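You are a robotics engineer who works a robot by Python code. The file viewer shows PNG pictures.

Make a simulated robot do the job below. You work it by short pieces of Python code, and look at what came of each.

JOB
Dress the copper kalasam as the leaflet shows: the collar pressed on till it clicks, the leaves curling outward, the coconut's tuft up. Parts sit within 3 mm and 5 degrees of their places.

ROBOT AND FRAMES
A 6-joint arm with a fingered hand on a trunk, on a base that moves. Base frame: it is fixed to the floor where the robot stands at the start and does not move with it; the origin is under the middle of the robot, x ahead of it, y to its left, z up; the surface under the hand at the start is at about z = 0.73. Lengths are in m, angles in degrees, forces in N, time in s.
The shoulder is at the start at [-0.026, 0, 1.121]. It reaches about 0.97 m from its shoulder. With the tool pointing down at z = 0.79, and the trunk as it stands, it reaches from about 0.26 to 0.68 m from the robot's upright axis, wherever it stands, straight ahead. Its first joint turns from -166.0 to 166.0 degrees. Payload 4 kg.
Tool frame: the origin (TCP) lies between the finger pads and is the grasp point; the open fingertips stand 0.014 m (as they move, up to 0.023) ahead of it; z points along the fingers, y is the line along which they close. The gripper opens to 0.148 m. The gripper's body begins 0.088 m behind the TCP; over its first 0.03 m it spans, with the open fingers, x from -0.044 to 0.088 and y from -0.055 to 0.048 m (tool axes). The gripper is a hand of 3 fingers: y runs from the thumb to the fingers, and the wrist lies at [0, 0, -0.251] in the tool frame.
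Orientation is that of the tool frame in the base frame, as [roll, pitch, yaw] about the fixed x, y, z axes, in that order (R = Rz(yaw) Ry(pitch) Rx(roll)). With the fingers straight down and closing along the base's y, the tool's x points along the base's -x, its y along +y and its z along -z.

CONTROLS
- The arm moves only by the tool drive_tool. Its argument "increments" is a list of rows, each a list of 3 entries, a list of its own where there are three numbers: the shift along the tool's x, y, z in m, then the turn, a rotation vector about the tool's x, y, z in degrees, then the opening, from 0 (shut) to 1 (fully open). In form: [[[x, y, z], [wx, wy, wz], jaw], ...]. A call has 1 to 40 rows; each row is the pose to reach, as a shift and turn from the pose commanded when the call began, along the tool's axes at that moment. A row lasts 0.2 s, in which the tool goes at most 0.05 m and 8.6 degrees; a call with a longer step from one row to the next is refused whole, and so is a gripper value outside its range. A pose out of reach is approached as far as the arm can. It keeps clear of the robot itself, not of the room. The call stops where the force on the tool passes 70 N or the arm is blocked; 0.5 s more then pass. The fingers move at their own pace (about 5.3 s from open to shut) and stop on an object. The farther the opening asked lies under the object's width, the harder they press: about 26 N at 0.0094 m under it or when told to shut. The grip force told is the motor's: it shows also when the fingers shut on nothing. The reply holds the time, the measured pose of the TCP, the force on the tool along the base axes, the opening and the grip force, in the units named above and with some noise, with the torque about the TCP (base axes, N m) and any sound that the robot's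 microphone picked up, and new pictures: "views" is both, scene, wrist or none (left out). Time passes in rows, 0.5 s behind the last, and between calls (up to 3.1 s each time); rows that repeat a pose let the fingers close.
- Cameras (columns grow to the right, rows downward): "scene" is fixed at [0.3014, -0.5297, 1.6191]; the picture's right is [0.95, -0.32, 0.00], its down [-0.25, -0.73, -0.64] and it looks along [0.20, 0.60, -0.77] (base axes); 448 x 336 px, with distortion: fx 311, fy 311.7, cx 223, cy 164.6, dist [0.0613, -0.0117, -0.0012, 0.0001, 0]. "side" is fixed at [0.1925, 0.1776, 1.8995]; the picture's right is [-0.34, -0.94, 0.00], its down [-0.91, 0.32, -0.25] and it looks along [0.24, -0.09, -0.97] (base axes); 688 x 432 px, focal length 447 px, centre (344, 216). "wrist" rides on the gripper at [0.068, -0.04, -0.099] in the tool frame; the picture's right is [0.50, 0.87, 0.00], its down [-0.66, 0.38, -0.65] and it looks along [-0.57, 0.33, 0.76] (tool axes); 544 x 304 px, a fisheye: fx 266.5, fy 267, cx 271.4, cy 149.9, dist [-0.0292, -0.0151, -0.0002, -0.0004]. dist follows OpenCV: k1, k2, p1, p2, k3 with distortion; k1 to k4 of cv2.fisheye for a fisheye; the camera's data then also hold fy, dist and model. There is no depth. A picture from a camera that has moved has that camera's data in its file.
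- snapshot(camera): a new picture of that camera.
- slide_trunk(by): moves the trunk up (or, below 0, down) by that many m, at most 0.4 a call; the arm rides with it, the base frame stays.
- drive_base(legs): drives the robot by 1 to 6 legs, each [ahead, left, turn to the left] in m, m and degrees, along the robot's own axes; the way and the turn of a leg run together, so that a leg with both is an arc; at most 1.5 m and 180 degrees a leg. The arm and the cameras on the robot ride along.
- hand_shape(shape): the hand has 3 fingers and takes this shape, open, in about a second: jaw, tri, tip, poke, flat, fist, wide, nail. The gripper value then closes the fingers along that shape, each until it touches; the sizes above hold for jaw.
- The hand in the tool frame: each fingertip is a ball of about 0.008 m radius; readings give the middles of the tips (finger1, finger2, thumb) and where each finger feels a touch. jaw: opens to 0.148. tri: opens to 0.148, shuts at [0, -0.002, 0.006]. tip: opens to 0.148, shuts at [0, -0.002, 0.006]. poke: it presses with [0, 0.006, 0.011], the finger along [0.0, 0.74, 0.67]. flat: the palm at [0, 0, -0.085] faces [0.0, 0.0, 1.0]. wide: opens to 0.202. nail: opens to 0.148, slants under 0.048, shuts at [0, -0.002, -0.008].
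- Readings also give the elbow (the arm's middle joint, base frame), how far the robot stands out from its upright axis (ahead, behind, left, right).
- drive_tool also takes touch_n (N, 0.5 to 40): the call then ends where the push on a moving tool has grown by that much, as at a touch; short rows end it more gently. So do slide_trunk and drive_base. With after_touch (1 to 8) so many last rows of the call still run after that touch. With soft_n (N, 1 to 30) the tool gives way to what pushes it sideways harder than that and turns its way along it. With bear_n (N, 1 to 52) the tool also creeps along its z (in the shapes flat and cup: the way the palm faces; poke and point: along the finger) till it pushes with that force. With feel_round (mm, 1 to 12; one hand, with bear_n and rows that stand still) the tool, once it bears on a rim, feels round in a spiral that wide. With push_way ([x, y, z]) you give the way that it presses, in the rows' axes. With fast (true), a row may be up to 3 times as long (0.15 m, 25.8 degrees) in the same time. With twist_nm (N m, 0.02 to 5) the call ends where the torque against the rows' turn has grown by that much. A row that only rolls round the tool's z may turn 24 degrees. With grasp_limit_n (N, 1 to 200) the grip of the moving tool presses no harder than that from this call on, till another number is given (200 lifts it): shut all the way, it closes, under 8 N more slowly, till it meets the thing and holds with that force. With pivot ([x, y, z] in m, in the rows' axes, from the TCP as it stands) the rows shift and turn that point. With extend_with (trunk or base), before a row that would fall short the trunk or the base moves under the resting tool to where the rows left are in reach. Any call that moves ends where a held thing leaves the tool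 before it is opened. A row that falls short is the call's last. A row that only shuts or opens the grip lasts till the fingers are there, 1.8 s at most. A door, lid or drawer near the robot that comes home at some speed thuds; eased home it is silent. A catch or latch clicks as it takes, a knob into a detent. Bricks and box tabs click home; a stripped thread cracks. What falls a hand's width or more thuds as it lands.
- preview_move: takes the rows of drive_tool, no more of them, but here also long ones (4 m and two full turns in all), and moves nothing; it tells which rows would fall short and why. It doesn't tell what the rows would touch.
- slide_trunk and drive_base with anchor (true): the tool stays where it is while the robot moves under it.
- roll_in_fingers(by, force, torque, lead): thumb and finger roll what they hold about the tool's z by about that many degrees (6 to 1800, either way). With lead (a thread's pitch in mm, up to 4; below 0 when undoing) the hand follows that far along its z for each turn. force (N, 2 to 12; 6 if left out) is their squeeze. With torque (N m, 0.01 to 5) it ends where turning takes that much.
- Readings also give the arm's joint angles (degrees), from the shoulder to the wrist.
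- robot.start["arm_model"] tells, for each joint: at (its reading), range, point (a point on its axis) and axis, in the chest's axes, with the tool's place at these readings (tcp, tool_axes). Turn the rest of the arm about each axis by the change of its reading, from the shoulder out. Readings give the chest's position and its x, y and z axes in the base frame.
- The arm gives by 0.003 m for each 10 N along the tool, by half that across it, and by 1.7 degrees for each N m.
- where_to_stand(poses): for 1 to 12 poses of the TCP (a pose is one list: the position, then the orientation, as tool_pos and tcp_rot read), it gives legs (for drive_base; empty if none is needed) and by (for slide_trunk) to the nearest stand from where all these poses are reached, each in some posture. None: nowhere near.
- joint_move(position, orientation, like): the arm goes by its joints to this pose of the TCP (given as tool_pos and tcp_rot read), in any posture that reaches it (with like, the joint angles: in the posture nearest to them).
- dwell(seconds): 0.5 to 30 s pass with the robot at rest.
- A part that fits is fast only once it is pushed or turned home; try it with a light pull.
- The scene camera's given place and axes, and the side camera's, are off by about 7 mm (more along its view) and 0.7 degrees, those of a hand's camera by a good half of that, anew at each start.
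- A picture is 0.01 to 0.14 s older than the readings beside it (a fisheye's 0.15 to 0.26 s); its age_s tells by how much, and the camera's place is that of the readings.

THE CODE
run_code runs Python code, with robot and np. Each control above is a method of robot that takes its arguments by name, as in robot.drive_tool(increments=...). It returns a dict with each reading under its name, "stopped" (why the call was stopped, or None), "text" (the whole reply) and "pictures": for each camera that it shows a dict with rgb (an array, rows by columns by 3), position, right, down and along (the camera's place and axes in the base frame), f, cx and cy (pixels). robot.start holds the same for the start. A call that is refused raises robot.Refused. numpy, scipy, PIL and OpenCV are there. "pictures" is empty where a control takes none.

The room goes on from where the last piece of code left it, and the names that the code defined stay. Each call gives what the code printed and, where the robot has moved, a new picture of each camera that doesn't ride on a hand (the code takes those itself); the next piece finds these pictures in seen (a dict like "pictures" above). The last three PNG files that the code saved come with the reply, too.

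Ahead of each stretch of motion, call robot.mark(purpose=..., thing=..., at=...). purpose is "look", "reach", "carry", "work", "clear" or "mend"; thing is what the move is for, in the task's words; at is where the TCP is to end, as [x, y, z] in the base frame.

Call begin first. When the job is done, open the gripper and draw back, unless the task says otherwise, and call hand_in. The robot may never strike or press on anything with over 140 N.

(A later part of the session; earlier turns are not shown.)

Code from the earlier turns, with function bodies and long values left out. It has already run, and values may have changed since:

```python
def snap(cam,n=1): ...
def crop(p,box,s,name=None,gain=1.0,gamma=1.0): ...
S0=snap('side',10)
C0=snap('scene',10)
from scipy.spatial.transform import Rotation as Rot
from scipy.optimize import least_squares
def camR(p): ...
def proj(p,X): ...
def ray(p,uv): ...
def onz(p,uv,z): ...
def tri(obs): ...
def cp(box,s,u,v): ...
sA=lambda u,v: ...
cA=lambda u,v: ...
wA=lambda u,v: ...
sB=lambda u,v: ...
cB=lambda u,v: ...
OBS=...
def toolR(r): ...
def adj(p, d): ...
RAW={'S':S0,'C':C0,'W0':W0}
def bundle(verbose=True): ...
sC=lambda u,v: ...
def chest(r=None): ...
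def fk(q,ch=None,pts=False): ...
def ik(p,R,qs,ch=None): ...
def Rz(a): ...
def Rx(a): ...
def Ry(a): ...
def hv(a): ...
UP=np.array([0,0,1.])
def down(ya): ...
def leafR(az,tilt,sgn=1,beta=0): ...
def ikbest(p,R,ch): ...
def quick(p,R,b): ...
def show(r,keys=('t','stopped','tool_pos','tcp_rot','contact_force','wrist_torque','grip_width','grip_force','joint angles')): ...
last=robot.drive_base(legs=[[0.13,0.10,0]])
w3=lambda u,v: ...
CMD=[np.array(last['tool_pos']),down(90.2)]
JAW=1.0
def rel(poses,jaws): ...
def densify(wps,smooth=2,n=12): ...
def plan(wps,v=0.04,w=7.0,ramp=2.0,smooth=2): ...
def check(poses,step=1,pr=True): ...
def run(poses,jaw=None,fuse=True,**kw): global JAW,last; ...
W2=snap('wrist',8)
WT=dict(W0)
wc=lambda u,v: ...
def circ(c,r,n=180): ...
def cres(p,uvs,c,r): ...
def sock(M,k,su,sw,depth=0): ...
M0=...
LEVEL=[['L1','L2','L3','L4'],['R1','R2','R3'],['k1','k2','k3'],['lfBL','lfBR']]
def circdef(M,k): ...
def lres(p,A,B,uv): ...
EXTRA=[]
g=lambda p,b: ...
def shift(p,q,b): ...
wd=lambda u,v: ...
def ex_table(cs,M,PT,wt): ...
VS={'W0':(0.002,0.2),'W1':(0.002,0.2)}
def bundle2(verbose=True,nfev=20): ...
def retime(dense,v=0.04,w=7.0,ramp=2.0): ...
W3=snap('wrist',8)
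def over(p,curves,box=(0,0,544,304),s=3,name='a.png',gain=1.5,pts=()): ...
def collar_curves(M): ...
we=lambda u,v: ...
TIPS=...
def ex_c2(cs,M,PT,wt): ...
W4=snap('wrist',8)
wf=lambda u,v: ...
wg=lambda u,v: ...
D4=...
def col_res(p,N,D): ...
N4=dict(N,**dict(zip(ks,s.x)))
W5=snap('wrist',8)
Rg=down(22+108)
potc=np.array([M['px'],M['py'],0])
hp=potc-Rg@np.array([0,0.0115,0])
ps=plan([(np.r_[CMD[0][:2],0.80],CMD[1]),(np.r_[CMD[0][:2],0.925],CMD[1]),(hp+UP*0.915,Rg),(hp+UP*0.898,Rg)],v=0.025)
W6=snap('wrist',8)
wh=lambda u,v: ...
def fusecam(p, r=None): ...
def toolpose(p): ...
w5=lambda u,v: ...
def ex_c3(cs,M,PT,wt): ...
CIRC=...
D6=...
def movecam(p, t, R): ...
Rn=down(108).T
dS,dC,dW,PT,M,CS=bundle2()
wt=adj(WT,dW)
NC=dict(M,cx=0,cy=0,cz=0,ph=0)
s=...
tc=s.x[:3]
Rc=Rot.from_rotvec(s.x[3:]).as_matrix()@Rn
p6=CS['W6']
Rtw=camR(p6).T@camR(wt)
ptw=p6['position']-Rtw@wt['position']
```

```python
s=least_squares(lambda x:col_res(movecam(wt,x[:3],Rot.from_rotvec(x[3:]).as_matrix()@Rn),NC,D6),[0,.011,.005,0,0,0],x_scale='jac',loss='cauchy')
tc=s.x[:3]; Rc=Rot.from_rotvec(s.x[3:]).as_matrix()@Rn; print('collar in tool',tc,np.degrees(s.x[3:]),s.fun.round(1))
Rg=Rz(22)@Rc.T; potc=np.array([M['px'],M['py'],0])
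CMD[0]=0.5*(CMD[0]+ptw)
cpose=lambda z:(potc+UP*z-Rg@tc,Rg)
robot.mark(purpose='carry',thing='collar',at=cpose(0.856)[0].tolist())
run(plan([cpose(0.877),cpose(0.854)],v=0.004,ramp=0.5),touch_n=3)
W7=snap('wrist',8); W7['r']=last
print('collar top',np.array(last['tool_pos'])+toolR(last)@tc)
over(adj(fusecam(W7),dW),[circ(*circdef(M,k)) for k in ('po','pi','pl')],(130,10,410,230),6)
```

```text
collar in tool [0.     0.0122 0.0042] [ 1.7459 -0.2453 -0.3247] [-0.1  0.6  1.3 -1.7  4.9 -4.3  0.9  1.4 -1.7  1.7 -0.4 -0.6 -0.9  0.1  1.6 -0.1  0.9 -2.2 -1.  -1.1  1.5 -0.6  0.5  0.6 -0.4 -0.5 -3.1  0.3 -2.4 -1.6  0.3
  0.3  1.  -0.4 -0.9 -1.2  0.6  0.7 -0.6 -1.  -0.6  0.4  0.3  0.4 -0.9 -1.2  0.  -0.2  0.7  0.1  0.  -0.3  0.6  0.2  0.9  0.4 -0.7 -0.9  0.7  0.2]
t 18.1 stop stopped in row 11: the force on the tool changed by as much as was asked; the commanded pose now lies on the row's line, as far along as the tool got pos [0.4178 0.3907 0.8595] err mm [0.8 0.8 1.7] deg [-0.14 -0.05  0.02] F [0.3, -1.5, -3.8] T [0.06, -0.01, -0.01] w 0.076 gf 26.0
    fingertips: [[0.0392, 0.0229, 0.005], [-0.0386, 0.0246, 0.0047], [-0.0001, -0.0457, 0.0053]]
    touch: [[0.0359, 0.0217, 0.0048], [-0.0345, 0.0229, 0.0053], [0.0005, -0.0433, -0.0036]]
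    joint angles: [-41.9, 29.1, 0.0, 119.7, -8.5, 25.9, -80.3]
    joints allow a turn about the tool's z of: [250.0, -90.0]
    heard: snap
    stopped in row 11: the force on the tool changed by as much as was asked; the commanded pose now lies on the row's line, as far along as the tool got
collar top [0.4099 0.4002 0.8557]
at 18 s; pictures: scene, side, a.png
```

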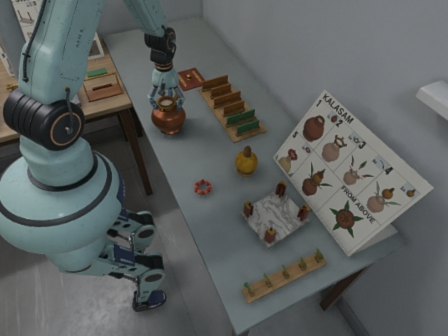

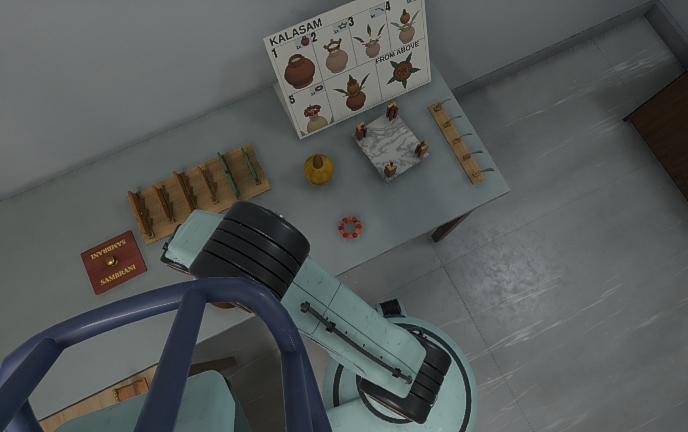

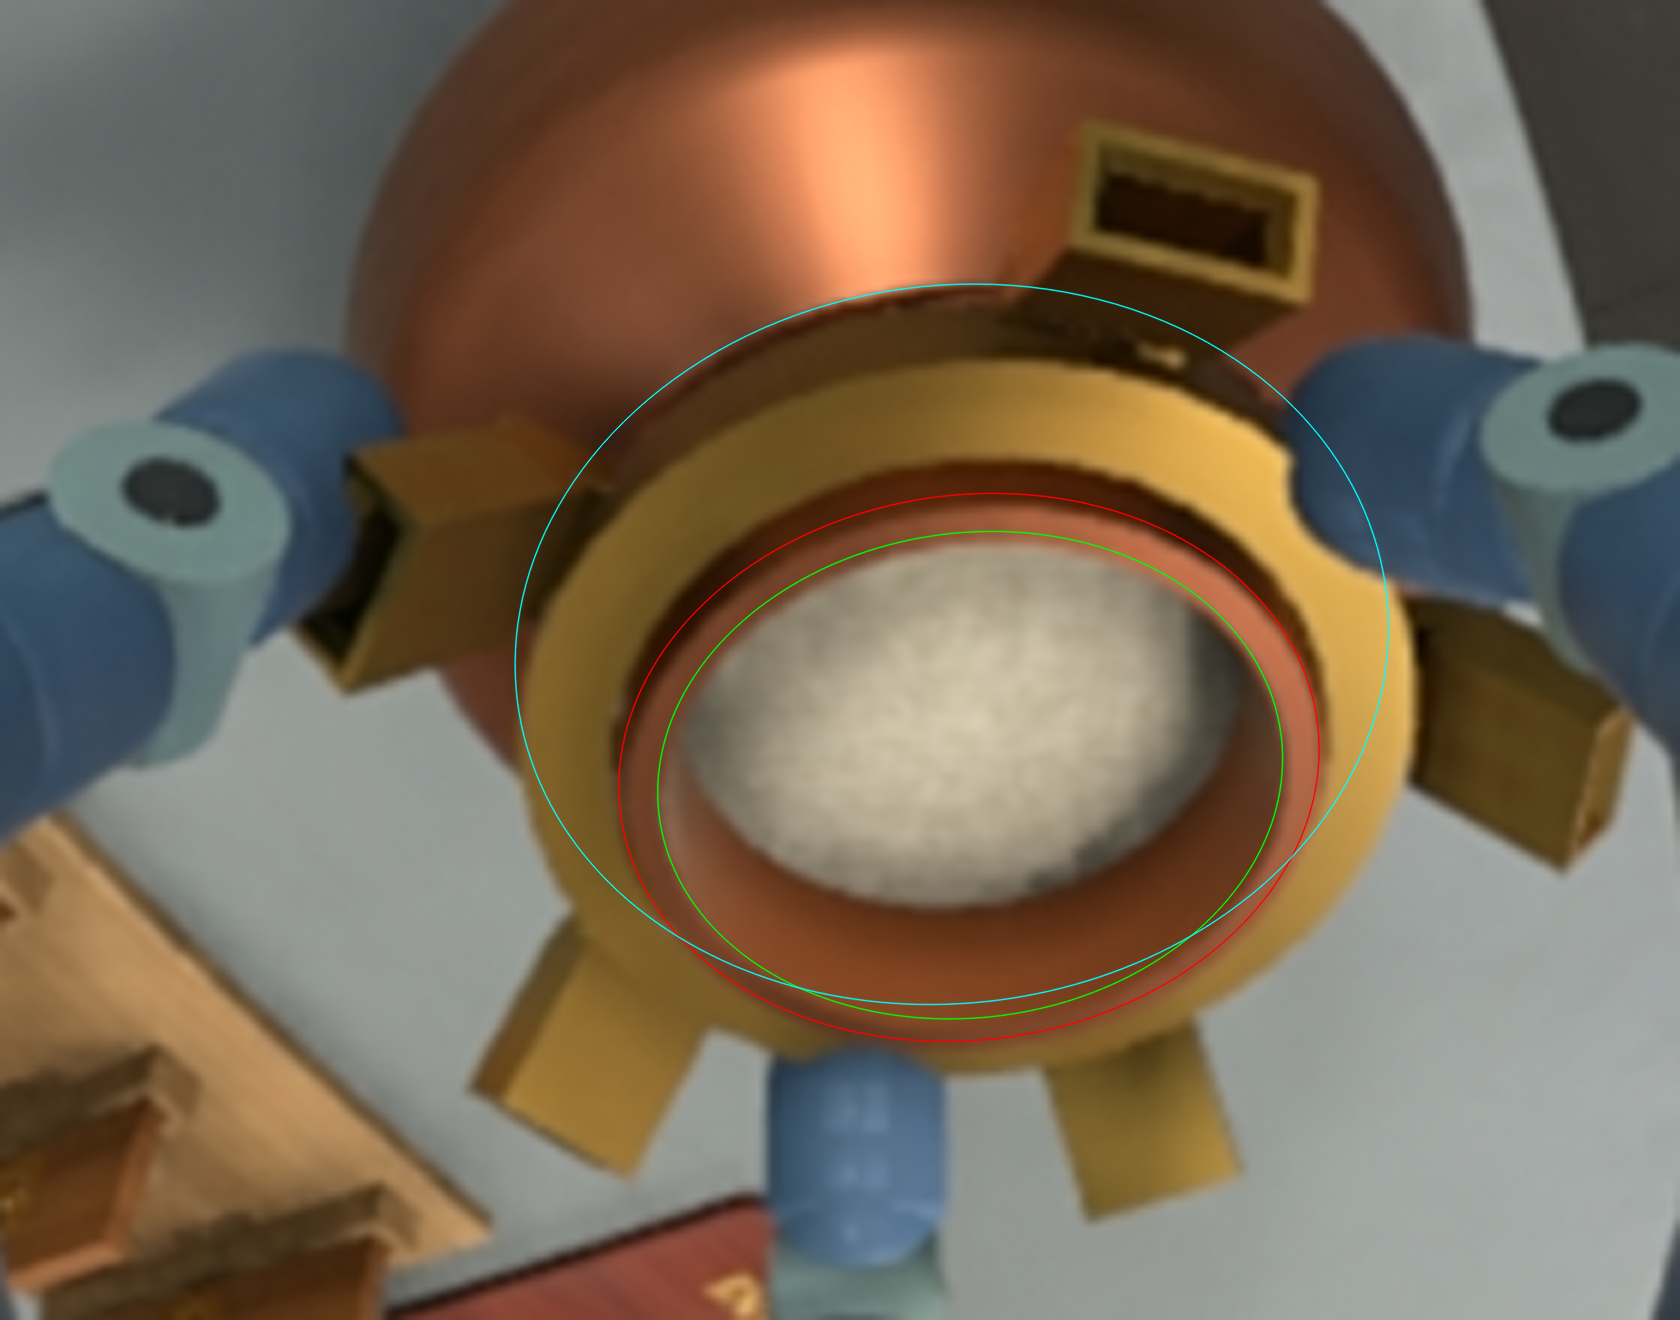

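```python
robot.mark(purpose='work',thing='collar',at=CMD[0].tolist())
pS=CMD[0].copy(); RS=CMD[1].copy()
run([(pS-UP*d,RS) for d in (.0015,.003,.0045,.0055)],fuse=False)
run([(pS-UP*d,RS) for d in (.0035,.0015,0,-.0003)],fuse=False)
W8=snap('wrist',8); W8['r']=last
print('shift of pot mouth in the picture',shift(W7,W8,(235,90,350,165)),'table things',shift(W7,W8,(130,150,210,230)))
```

```text
t 19.3 stop None pos [0.4176 0.391  0.8589] err mm [-0.2  0.3  4.9] deg [ 0.14 -0.01 -0.  ] F [1.5, -3.0, 10.8] T [0.1, 0.05, 0.04] w 0.0757 gf 25.8
    fingertips: [[0.0392, 0.0229, 0.005], [-0.0392, 0.023, 0.0049], [-0.0001, -0.0457, 0.0053]]
    touch: [[0.0356, 0.0206, 0.0048], [-0.0334, 0.0234, 0.0053], [0.0001, -0.0427, -0.0043]]
    joint angles: [-41.9, 29.3, 0.0, 119.7, -8.4, 25.6, -80.3]
    joints allow a turn about the tool's z of: [250.0, -90.0]
t 20.3 stop None pos [0.4172 0.3909 0.8596] err mm [-0.6  0.2 -0.2] deg [0.15 0.13 0.1 ] F [0.3, 0.0, -6.4] T [0.09, 0.0, 0.02] w 0.0761 gf 26.2
    fingertips: [[0.0392, 0.0229, 0.005], [-0.0392, 0.023, 0.0049], [-0.0001, -0.0457, 0.0053]]
    touch: [[0.0359, 0.0227, 0.0051], [-0.0354, 0.0223, 0.005], [0.0006, -0.0424, -0.0026]]
    joint angles: [-41.7, 29.1, 0.0, 119.8, -8.0, 25.7, -80.9]
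    joints allow a turn about the tool's z of: [250.0, -90.0]
shift of pot mouth in the picture [-0.2229  0.5424] table things [-0.5352 -0.1529]
at 20 s; pictures: scene, side
```

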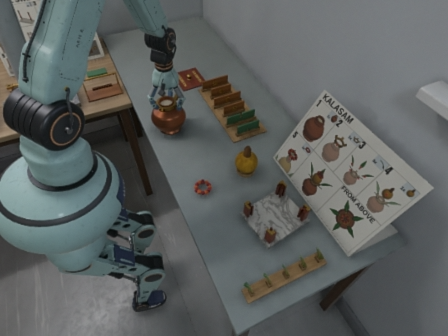

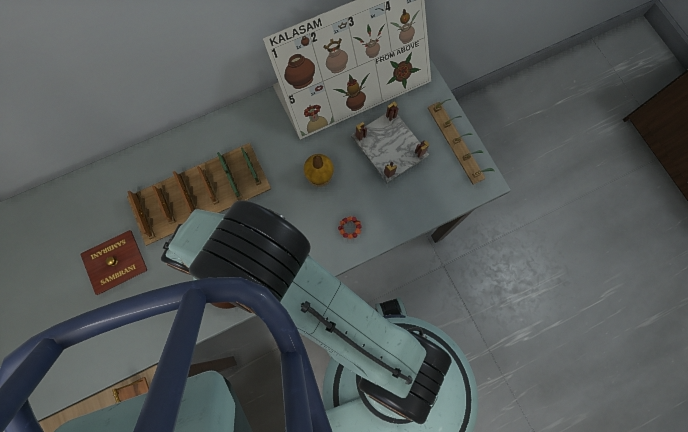

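```python
robot.mark(purpose='clear',thing='collar',at=(pS+UP*0.04).tolist())
run([(pS-UP*.0015,RS)]*2,[0.45,0.66],fuse=False)
run(plan([(pS+UP*0.04,RS)],v=0.02,ramp=1.5),0.66)
W9=snap('wrist',8); W9['r']=last
K=dict(M,cx=M['px'],cy=M['py'],cz=0.8557,ph=22)
over(adj(fusecam(W9),dW),collar_curves(K),(170,0,390,170),7)
crop(W9,(170,0,390,170),7,'b.png',1.7)
```

```text
t 21.6 stop None pos [0.4183 0.3898 0.8577] err mm [ 0.5 -0.9 -0.3] deg [ 0.08  0.06 -0.  ] F [0.0, 0.9, 0.3] T [0.0, 0.02, -0.01] w 0.0953 gf 0.1
    fingertips: [[0.0491, 0.0277, 0.0063], [-0.0493, 0.0296, 0.0061], [0.0004, -0.0573, 0.0061]]
    joint angles: [-41.8, 29.3, 0.0, 119.7, -8.3, 25.6, -80.5]
    joints allow a turn about the tool's z of: [250.0, -90.0]
t 22.9 stop None pos [0.4174 0.39   0.899 ] err mm [-0.4 -0.7 -0.5] deg [0.08 0.06 0.1 ] F [0.0, -0.6, 0.6] T [0.0, -0.02, 0.01] w 0.0953 gf 0.1
    fingertips: [[0.0491, 0.0277, 0.0063], [-0.0484, 0.0285, 0.007], [0.0004, -0.0573, 0.0061]]
    joint angles: [-42.4, 23.9, 0.0, 119.6, -7.1, 31.1, -81.3]
    joints allow a turn about the tool's z of: [250.0, -90.0]
at 23 s; pictures: scene, side, a.png, b.png
```

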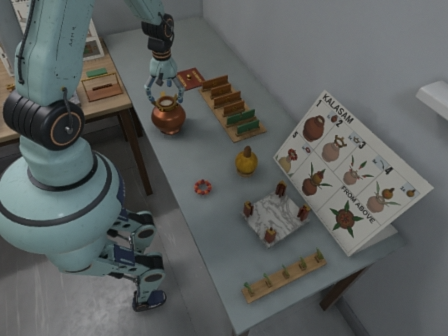

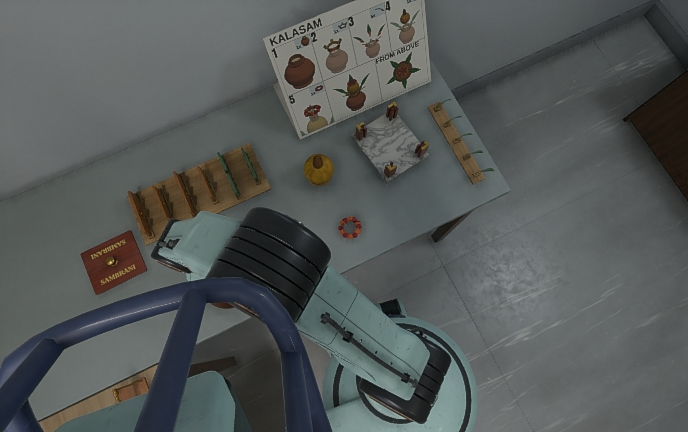

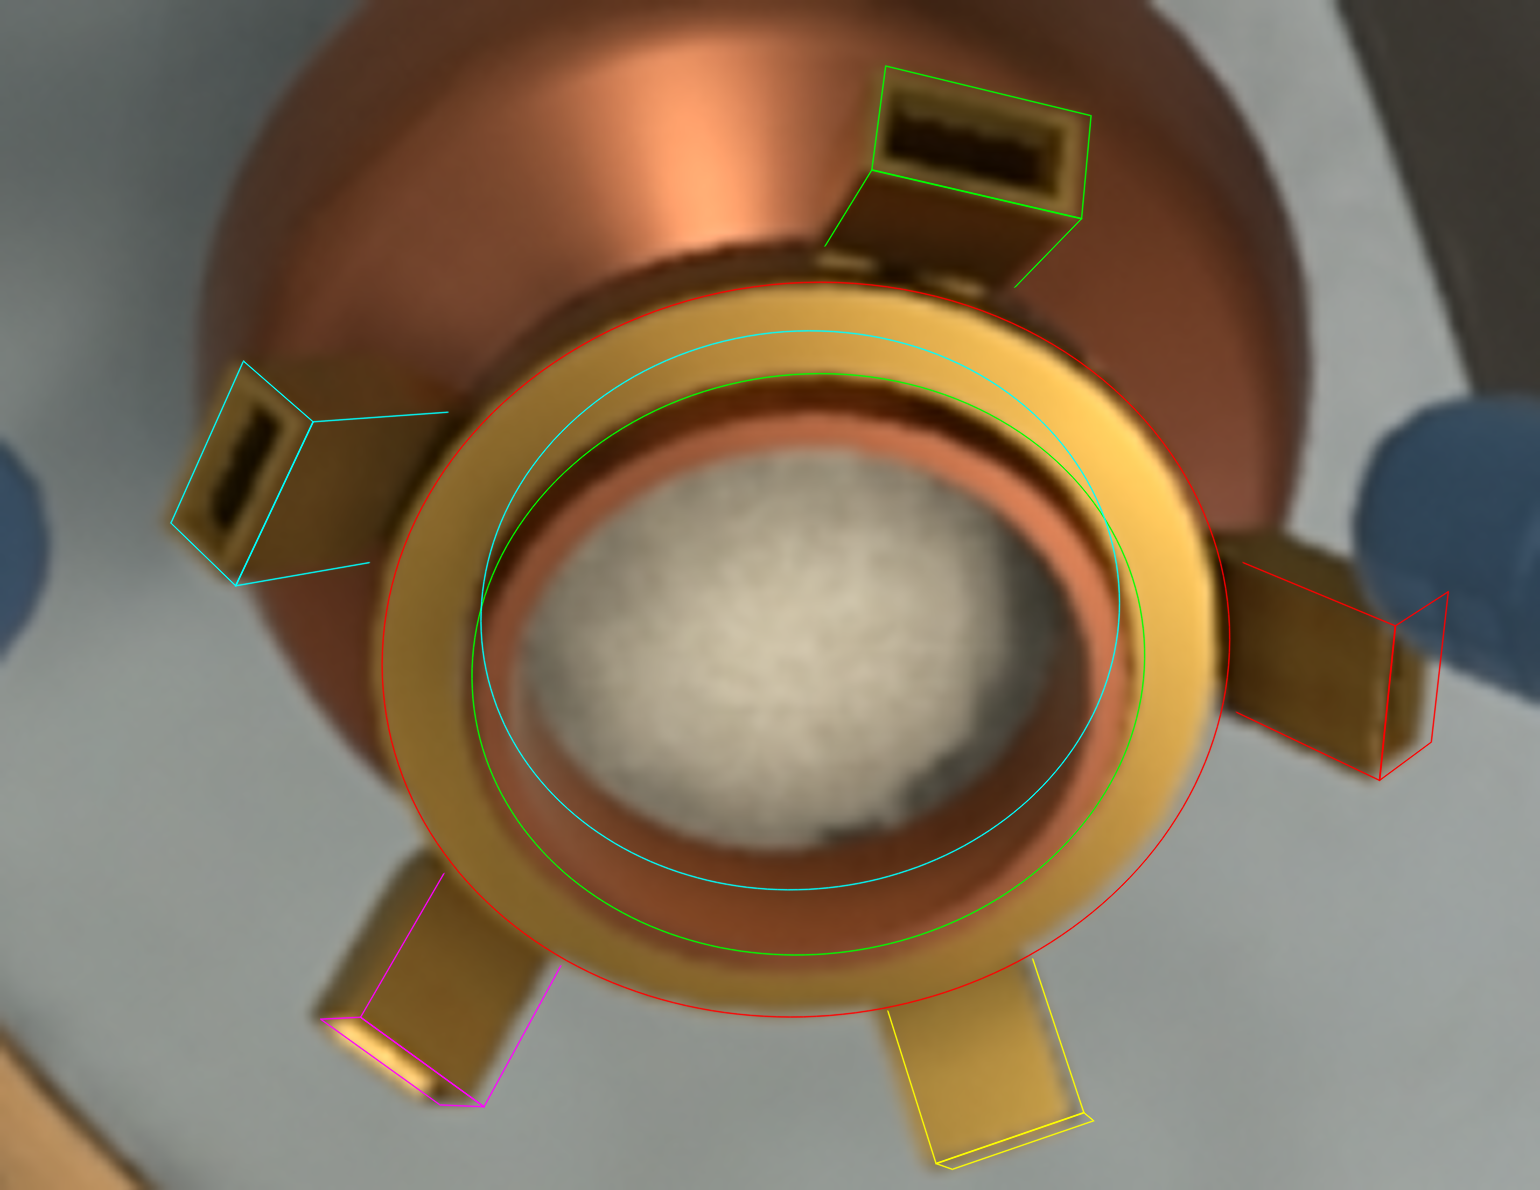

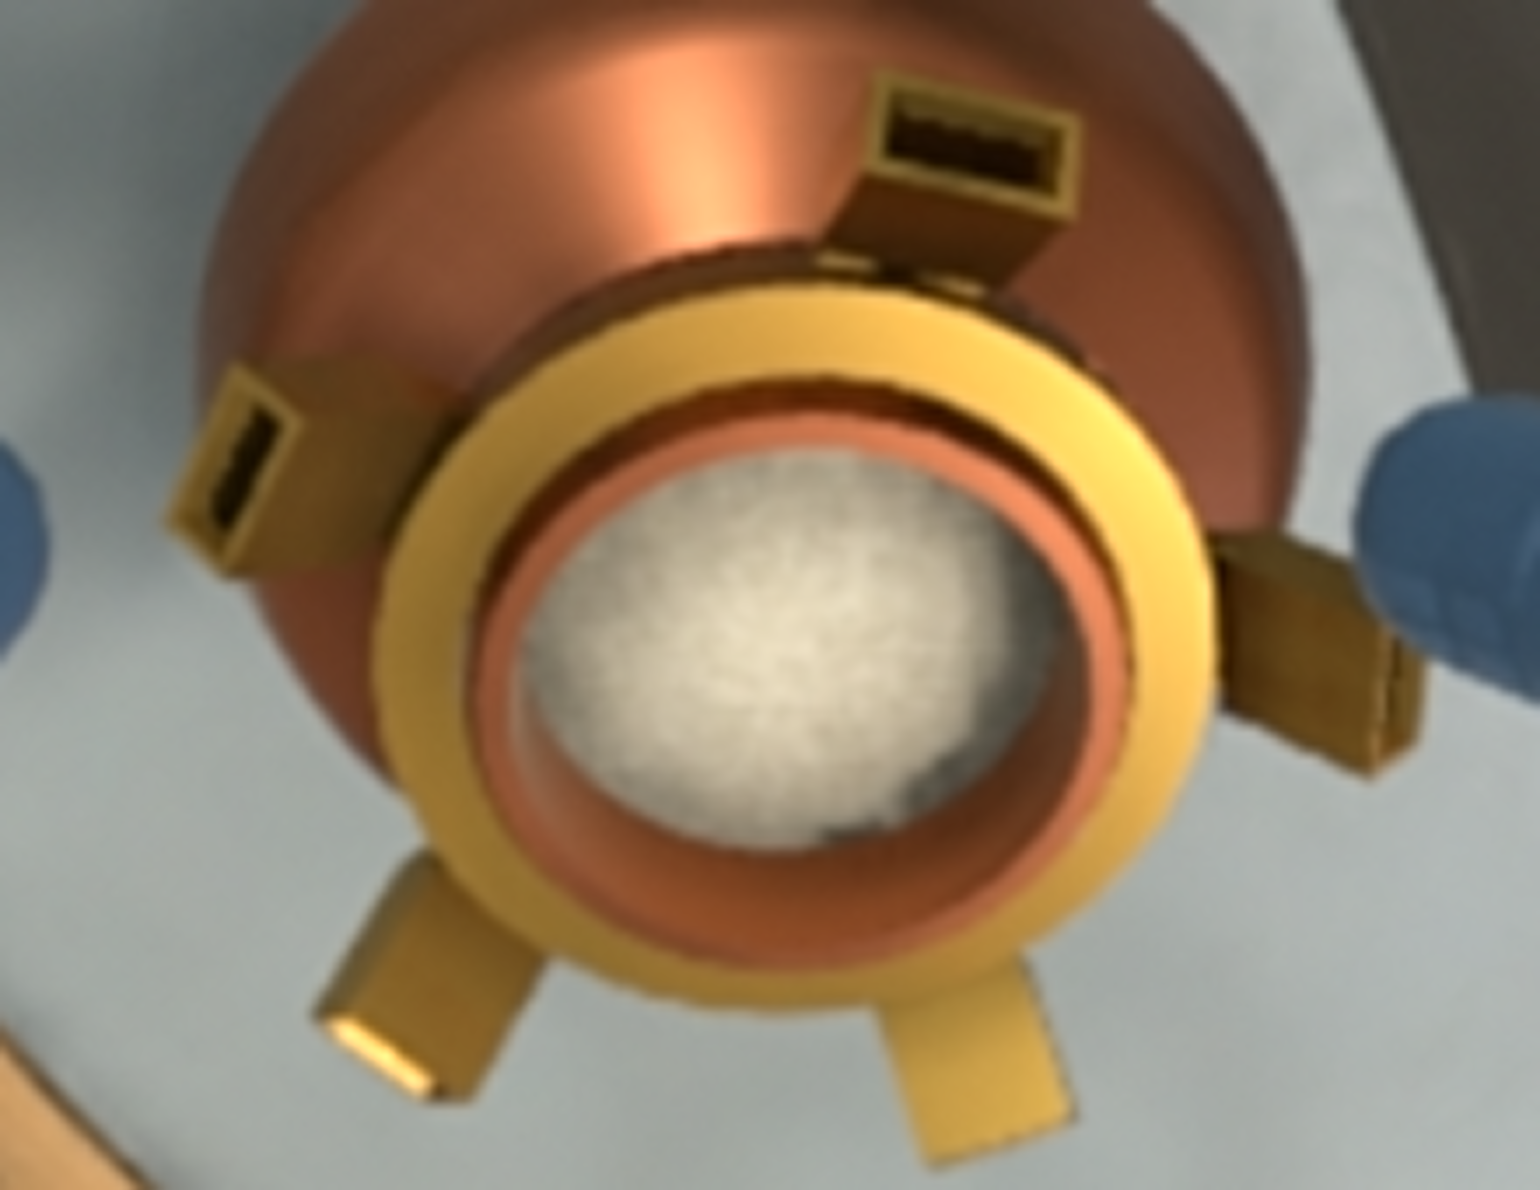

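```python
wi=lambda u,v:cp((170,0),7,u,v)
D9=dict(pts=[(3,1,1,wi(879,68)),(3,1,-1,wi(1083,117)),(3,-1,-1,wi(1075,224)),(3,-1,1,wi(864,170)),(4,1,-1,wi(235,361)),(4,1,1,wi(162,520)),(4,-1,1,wi(228,582)),(4,-1,-1,wi(305,417)),(0,1,-1,wi(310,1016)),(0,-1,1,wi(473,1102)),(0,1,1,wi(428,1104)),(1,-1,-1,wi(928,1168)),(1,1,1,wi(1081,1118)),(2,-1,-1,wi(1370,780)),(2,1,-1,wi(1420,741))],
 ci=[('co',[wi(*q) for q in [(372,650),(400,520),(480,410),(630,310),(810,281),(1030,335),(1175,475),(1218,640),(1175,800),(1060,925),(780,1013),(600,980),(420,820)]]),('ci',[wi(*q) for q in [(810,375),(650,408),(980,415),(530,505),(1090,510)]])])
def fitK(p,D,K,ks=('cx','cy','cz','ph'),sig=None):
    def f(x):
        r=col_res(p,dict(K,**dict(zip(ks,x))),D)
        return r if sig is None else np.r_[r,(x-[K[k] for k in ks])/np.array(sig)]
    s=least_squares(f,[K[k] for k in ks],x_scale='jac',loss='soft_l1'); print(dict(zip(ks,s.x.round(4).tolist())),'rms',s.fun.std().round(2),'max',np.abs(s.fun).max().round(1)); return dict(K,**dict(zip(ks,s.x)))
K=fitK(adj(fusecam(W9),dW),D9,K)
S=adj(S0,dS);C=adj(C0,dC)
LB=[]
for a,b,c,d in [((408,145),(868,125),(275,235),(895,235)),((517,317),(702,210),(370,392),(728,315)),((625,493),(525,298),(468,558),(560,400)),((737,675),(342,388),(565,720),(388,488)),((848,862),(150,490),(660,895),(210,580))]:
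    LB.append(tri([(S,sB(*c)),(C,cB(*d))])[0]); print('leaf tip',tri([(S,sB(*a)),(C,cB(*b))])[0],'base',LB[-1])
def chaikin(P,n=3):
    P=[np.array(p,float) for p in P]
    for it in range(n):
        Q=[P[0]]
        for i in range(len(P)-1):
            if i>0: Q.append(.75*P[i]+.25*P[i+1])
            if i<len(P)-2: Q.append(.25*P[i]+.75*P[i+1])
        P=Q+[P[-1]]
    return P
def jplan(outw,inw,qend,mid=(),v=0.045,w=8.0,ramp=2.0):
    q=np.array(last['joint angles']); Q=[]
    for p,R in [tuple(CMD)]+list(outw):
        q,e,m=ik(np.array(p),R,q); Q.append(q); assert e<.5,e
    q=np.array(qend,float); Q2=[]
    for p,R in list(inw)[::-1]:
        q,e,m=ik(np.array(p),R,q); Q2.append(q); assert e<.5,e
    P=chaikin(Q+[np.array(m,float) for m in mid]+Q2[::-1]); D=[P[0]]
    for a,b in zip(P[:-1],P[1:]):
        n=int(np.abs(b-a).max()/1.5)+1; D+=[a+(b-a)*(k+1)/n for k in range(n)]
    dense=[(lambda f:(f[0],Rot.from_matrix(f[1]).as_matrix()))(fk(q)) for q in D]
    dense[0]=tuple(CMD); dense[-1]=(np.array(inw[-1][0],float),inw[-1][1])
    return retime(dense,v,w,ramp)
AZR=186.7
Rl=leafR(AZR,13); g=np.r_[LB[0][:2],0.79]+hv(AZR)*0.005; hov=g-Rl[:,2]*0.095
ps=jplan([(CMD[0]+UP*0.05,CMD[1])],[(hov-Rl[:,2]*0.05,Rl),(hov,Rl)],[35,60,0,65,19,41,125])
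Q=check(ps)
for (p,R),q in list(zip(ps,Q))[::3]: print(p.round(3),R[:,2].round(2),q[:7].round(0))
```

```text
{'cx': 0.4099, 'cy': 0.3992, 'cz': 0.8554, 'ph': 21.6702} rms 0.61 max 1.6
leaf tip [ 0.661  -0.2827  0.8428] base [ 0.6956 -0.2818  0.7402]
leaf tip [ 0.6073 -0.2902  0.8434] base [ 0.6396 -0.2878  0.7411]
leaf tip [ 0.5534 -0.2969  0.8434] base [ 0.5839 -0.2944  0.7404]
leaf tip [ 0.4992 -0.3034  0.844 ] base [ 0.5295 -0.301   0.7399]
leaf tip [ 0.4453 -0.3105  0.8412] base [ 0.4747 -0.3069  0.7361]
rows 42 max err 0.0 min margin 27.7 max dq [2. 2. 0. 2. 1. 3. 6.] end [ 38.  51.   0.  67.  19.  48. 124.] min|q6| 32.0
[0.418 0.391 0.906] [-0.02  0.02 -1.  ] [-42.  23.   0. 119.  -7.  32. -82.]
[0.456 0.373 0.935] [-0.02  0.03 -1.  ] [-37.  21.   0. 115.  -5.  38. -69.]
[0.499 0.345 0.935] [-0.02  0.04 -1.  ] [-31.  22.   0. 111.  -3.  40. -53.]
[0.54  0.311 0.934] [-0.02  0.05 -1.  ] [-25.  24.   0. 107.  -1.  41. -37.]
[0.579 0.271 0.932] [-0.01  0.06 -1.  ] [-18.  26.   0. 104.   1.  42. -21.]
[0.613 0.225 0.929] [ 0.    0.07 -1.  ] [-12.  28.   0. 100.   3.  43.  -5.]
[0.643 0.173 0.927] [ 0.02  0.08 -1.  ] [-6. 31.  0. 96.  5. 44. 12.]
[0.667 0.115 0.924] [ 0.04  0.08 -1.  ] [ 1. 33.  0. 92.  7. 45. 28.]
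[0.685 0.053 0.923] [ 0.07  0.09 -0.99] [ 7. 35.  0. 88.  9. 46. 44.]
[ 0.696 -0.012  0.921] [ 0.1   0.09 -0.99] [14. 37.  0. 84. 11. 47. 60.]
[ 0.699 -0.081  0.921] [ 0.13  0.08 -0.99] [20. 40.  0. 80. 13. 48. 77.]
[ 0.694 -0.152  0.92 ] [ 0.16  0.07 -0.98] [27. 42.  0. 76. 15. 49. 93.]
[ 0.681 -0.223  0.918] [ 0.19  0.05 -0.98] [ 33.  45.   0.  72.  17.  50. 110.]
[ 0.666 -0.285  0.897] [ 0.22  0.03 -0.97] [ 38.  50.   0.  68.  19.  49. 124.]
at 23 s; pictures: none, as the robot has not moved
```

```python
ps=jplan([(CMD[0]+UP*0.09,CMD[1])],[(hov-Rl[:,2]*0.07,Rl),(hov,Rl)],[35,60,0,65,19,41,125],w=8.45,ramp=1.8)
Q=check(ps)
def maxstep(ps):
    P=[tuple(CMD)]+ps; return max(np.linalg.norm(b[0]-a[0]) for a,b in zip(P[:-1],P[1:])),max(np.degrees(Rot.from_matrix(a[1].T@b[1]).magnitude()) for a,b in zip(P[:-1],P[1:]))
print(maxstep(ps))
def runlong(ps,jaw=None,**kw):
    if len(ps)<=40: return run(ps,jaw,**kw)
    h=len(ps)-40 if len(ps)>46 else 6
    run(ps[:h],jaw,fuse=False,**kw); return run(ps[h:],jaw,**kw)
try: print(robot.preview_move(increments=rel(ps[:40],[0.35]*min(40,len(ps))))['text'])
except robot.Refused as e: print('refused',e)
print([np.round(r[1]) for r in rel(ps,[0]*len(ps))][18:28])
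```

```text
rows 41 max err 0.0 min margin 27.8 max dq [2. 4. 0. 2. 1. 6. 6.] end [ 38.  51.   0.  67.  19.  48. 124.] min|q6| 33.0
(np.float64(0.03707522943326181), np.float64(8.220784849158886))
would fall short: row 24, 25, 26, 27, 28, 29, 30, 31, 32, 33, 34, 35, 36, 37, 38, 39, 40 (row 24: joint 6 at its end (1 is at the shoulder); short by 0.01 m and 137.0 degrees; another posture of the arm reaches the last pose; with extend_with the robot looks for a place from which the rows are in reach)
fingertips at the last pose, as now bent (base frame): [[0.647, -0.337, 0.87], [0.636, -0.24, 0.87], [0.723, -0.279, 0.889]]
[array([ -6.,  -0., 142.]), array([ -7.,  -0., 150.]), array([ -7.,  -0., 158.]), array([ -8.,   0., 166.]), array([ -9.,   0., 174.]), array([  10.,   -0., -177.]), array([  10.,   -1., -169.]), array([  10.,   -1., -160.]), array([  11.,   -1., -152.]), array([  11.,   -1., -144.])]
at 23 s; pictures: scene, side
```

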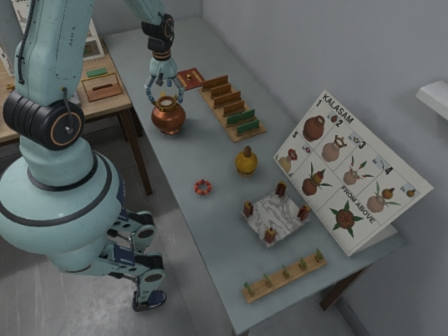

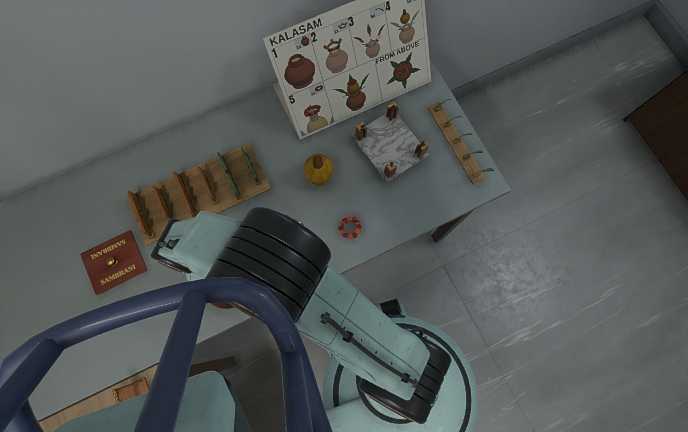

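```python
def rel(poses,jaws):
    p0,R0=CMD; out=[]; prev=np.zeros(3)
    for (p,R),j in zip(poses,jaws):
        v=np.degrees(Rot.from_matrix(R0.T@R).as_rotvec()); a=np.linalg.norm(v)
        if a>1e-6:
            v2=v/a*(a-360)
            if np.linalg.norm(v2-prev)<np.linalg.norm(v-prev): v=v2
        prev=v; out.append([(R0.T@(p-p0)).tolist(),v.tolist(),float(j)])
    return out
def pv(ps):
    t=robot.preview_move(increments=rel(ps[:40],[JAW]*min(40,len(ps))))['text']; print(t); return t.startswith('every row is in reach')
ps=jplan([(CMD[0]+UP*0.09,CMD[1])],[(hov-Rl[:,2]*0.07,Rl),(hov,Rl)],[35,60,0,65,19,41,125],w=8.55,ramp=1.6)
print(len(ps),maxstep(ps))
if pv(ps) and maxstep(ps)[1]<8.6:
    robot.mark(purpose='reach',thing='leaf',at=g.tolist())
    runlong(ps,[0.66]*4+[0.35]*(len(ps)-4) if len(ps)<=40 else 0.35)
    WA=snap('wrist',8); WA['r']=last
    crop(WA,(0,0,544,304),3,'a.png',1.5)
```

```text
40 (np.float64(0.03888294945913886), np.float64(8.383351767334847))
every row is in reach
fingertips at the last pose, as now bent (base frame): [[0.647, -0.337, 0.87], [0.636, -0.24, 0.87], [0.724, -0.279, 0.889]]
t 31.1 stop None pos [ 0.6657 -0.2869  0.8823] err mm [-3.7 -2.1 -0.3] deg [ 0.19  0.12 -0.2 ] F [-0.5, 0.1, 0.1] T [0.02, 0.02, -0.01] w 0.0511 gf 0.0
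    fingertips: [[0.0294, 0.0174, 0.0064], [-0.0293, 0.0174, 0.0063], [-0.0002, -0.0344, 0.0054]]
    joint angles: [38.3, 51.0, 0.0, 67.5, 18.9, 47.5, 124.2]
    joints allow a turn about the tool's z of: [40.0, -290.0]
at 31 s; pictures: scene, side, a.png
```

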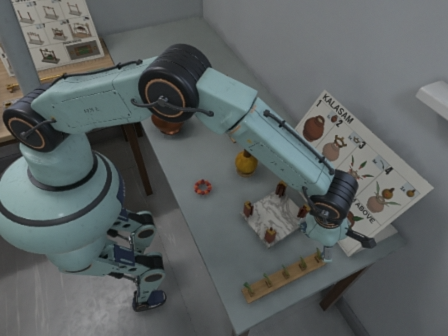

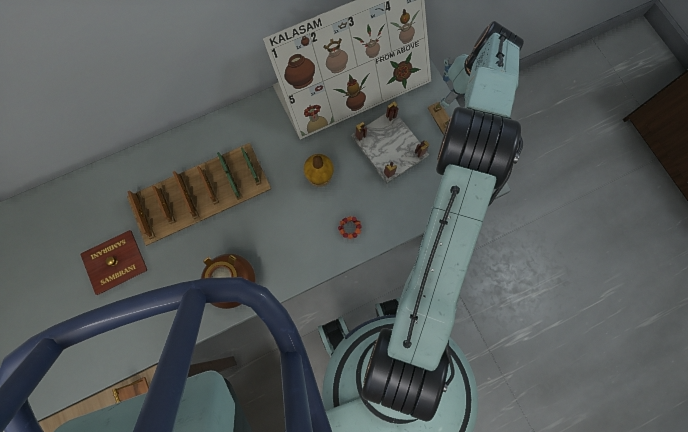

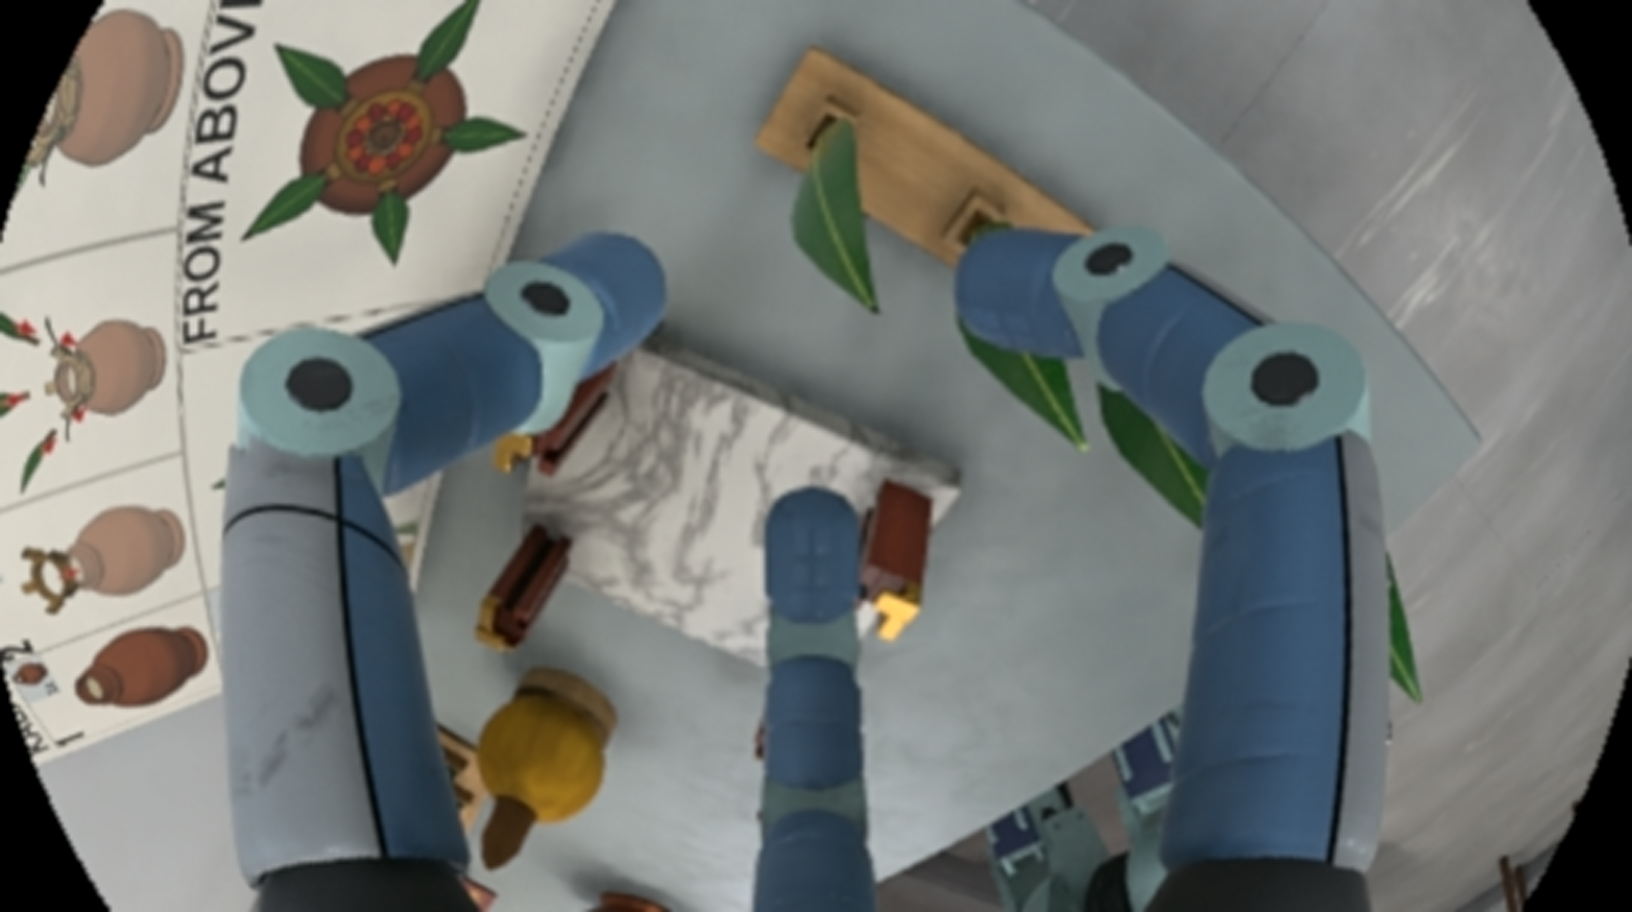

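```python
RAW['WA']=fusecam(WA); VS['WA']=(0.0008,0.15)
OBS['k3'].append(('WA',w3(809,49)))
OBS['k4']=[('S',sB(180,220)),('WA',w3(755,147))]; LEVEL[2]=['k1','k2','k3','k4']
OBS['tuft'].append(('WA',w3(494,857)))
OBS['lfTL'].append(('WA',w3(37,762))) if False else None
for i,(a,b) in enumerate([((408,145),(868,125)),((517,317),(702,210)),((625,493),(525,298)),((737,675),(342,388)),((848,862),(150,490))]):
    OBS['tip%d'%i]=[('S',sB(*a))]+([('C',cB(*b))] if i in(2,4) else [])
OBS['tip0'].append(('WA',w3(877,312))); OBS['tip1'].append(('WA',w3(1086,448))); OBS['tip3'].append(('WA',w3(1419,700)))
TIPS+=[([-0.0002,-0.0344,0.0054],[(607,232),(650,248),(667,287),(655,323)]),([0.0294,0.0174,0.0064],[(1010,227),(970,246),(954,288),(970,328)]),([-0.0293,0.0174,0.0063],[(813,486),(780,500),(846,500),(765,535),(861,535)])]
dS,dC,dW,PT,M,CS=bundle2(); M0.update(M); wt=adj(WT,dW)
crop(WA,(240,5,380,160),9,'a.png',1.6)
```

```text
[-3.8593 -7.146   1.0031] [-0.123   0.4408 -0.4784]
[ 5.877   8.7378 -3.3572] [-0.2491  0.6133 -0.4792]
[1.2718 1.4658 6.2413] [-0.1323 -0.2636  0.2308]
W0 [-0.4582 -0.0637  3.3056] [-0.0642  0.2305  0.1161]
W1 [-1.5757 -0.9544  2.2338] [-0.0003  0.1602 -0.0157]
W2 [-0.5838  0.1923  1.4212] [-0.0049  0.0571  0.0101]
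W3 [ 0.159  -0.2425  0.3925] [ 0.0091 -0.0818 -0.017 ]
W4 [0.1738 0.2843 0.3484] [-0.0464  0.0383  0.0201]
W6 [-0.6132 -0.2527  0.0002] [ 0.0084  0.0605 -0.0054]
WA [ 0.5459  0.7785 -1.4223] [ 0.1359 -0.5365  0.3366]
sd wrist [0.2493 0.2547 0.2956] [0.0864 0.0973 0.0687] tip r 0.00861681619733775
{'pts': (1.24, 11.3), 'prior': (1.03, 2.2), 'view': (0.92, 3.6), 'tips': (1.15, 3.3), 'level': (0.39, 1.0), 'sock': (0.55, 1.1), 'edge': (1.22, 2.4), 'circ': (0.86, 2.4), 'x0': (1.72, 3.2), 'x1': (0.78, 2.4), 'x2': (0.72, 2.3)}
{'cx': (0.3683, 0.0007), 'cy': (0.6274, 0.0007), 'cz': (0.7402, 0.0005), 'Ro': (0.0369, 0.0002), 'Ri': (0.0292, 0.0001), 'h': (0.0104, 0.0003), 'ph': (-5.6752, 0.1615), 'rs': (0.0517, 0.0002), 'zs': (0.0078, 0.0002), 'tilt': (37.8565, 0.4257), 'ht': (0.0043, 0.0001), 'hw': (0.0077, 0.0), 'px': (0.4093, 0.0006), 'py': (0.3995, 0.0007), 'pz': (0.8589, 0.0012), 'pRo': (0.0278, 0.0003), 'pRi': (0.0247, 0.0003), 'lz': (0.845, 0.0017), 'lR': (0.0378, 0.0003), 'cx2': (0.3553, 0.0005), 'cy2': (0.5706, 0.0005), 'ph2': (-5.166, 0.1395), 'cx3': (0.355, 0.0006), 'cy3': (0.568, 0.0005), 'ph3': (-5.0107, 0.1233)}
{'L1': [0.6333, 0.6175, 0.7349], 'L2': [0.5149, 0.5999, 0.7349], 'L3': [0.495, 0.7366, 0.7347], 'L4': [0.6152, 0.7556, 0.735], 'R1': [0.5801, 0.5887, 0.734], 'R2': [0.6236, 0.2324, 0.734], 'R3': [0.7711, 0.2498, 0.734], 'gar': [0.4491, 0.0655, 0.7334], 'lfBL': [0.7353, 0.1115, 0.7332], 'g1': [0.7401, 0.2708, 0.7831], 'g2': [0.7478, 0.3342, 0.7833], 'w1': [0.7245, 0.394, 0.7872], 'w3': [0.7094, 0.5161, 0.7878], 'w4': [0.717, 0.5807, 0.7873], 'k1': [0.452, -0.2964, 0.7372], 'k2': [0.4569, -0.3344, 0.7375], 'k3': [0.7149, -0.2996, 0.7376], 'lfTL': [0.8862, 0.1309, 0.994], 'lfBR': [0.7869, -0.3067, 0.7332], 'tuft': [0.6231, 0.0925, 0.8454], 'k4': [0.7099, -0.2624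, 0.7376], 'tip0': [0.6634, -0.2892, 0.8461], 'tip1': [0.6121, -0.2947, 0.8443], 'tip2': [0.5535, -0.3029, 0.8472], 'tip3': [0.4913, -0.3147, 0.8606], 'tip4': [0.4451, -0.3168, 0.8457]}
W2 co [-0.2 -0.9 -0.1  0.   0.1  0.4 -0.4 -1.4  0.2  0.7  0.5]
W2 ci [ 0.8 -0.7 -0.9  0.1  0.1  0.6  0.2 -0.2 -0.2 -0.3 -0.1  0.8]
W2 cb [ 0.3 -0.1 -0. ]
S co [-0.6 -1.   0.  -0.6 -1. ]
W0 po [-0.8 -0.1 -0.6 -0.1 -0.3  0.4]
W0 pi [ 0.1 -0.6 -0.7 -0.3  0.4]
W0 pl [-0.6 -0.7  0.8  1. ]
W1 pl [-0.9 -0.5 -0.1  0.3  0.4]
W1 pi [0.2 0.2 0.8 0.7 0. ]
C po [-0.3 -0.1 -0.   0.4]
S pi [-0.8 -0.  -0.7 -0.5]
W6 po [ 0.2 -0.2 -0.6  0.2  0.5  0.1  0.3]
W6 pl [-0.1 -0.4  0.3  0.6 -0.2]
at 31 s; pictures: a.png
```

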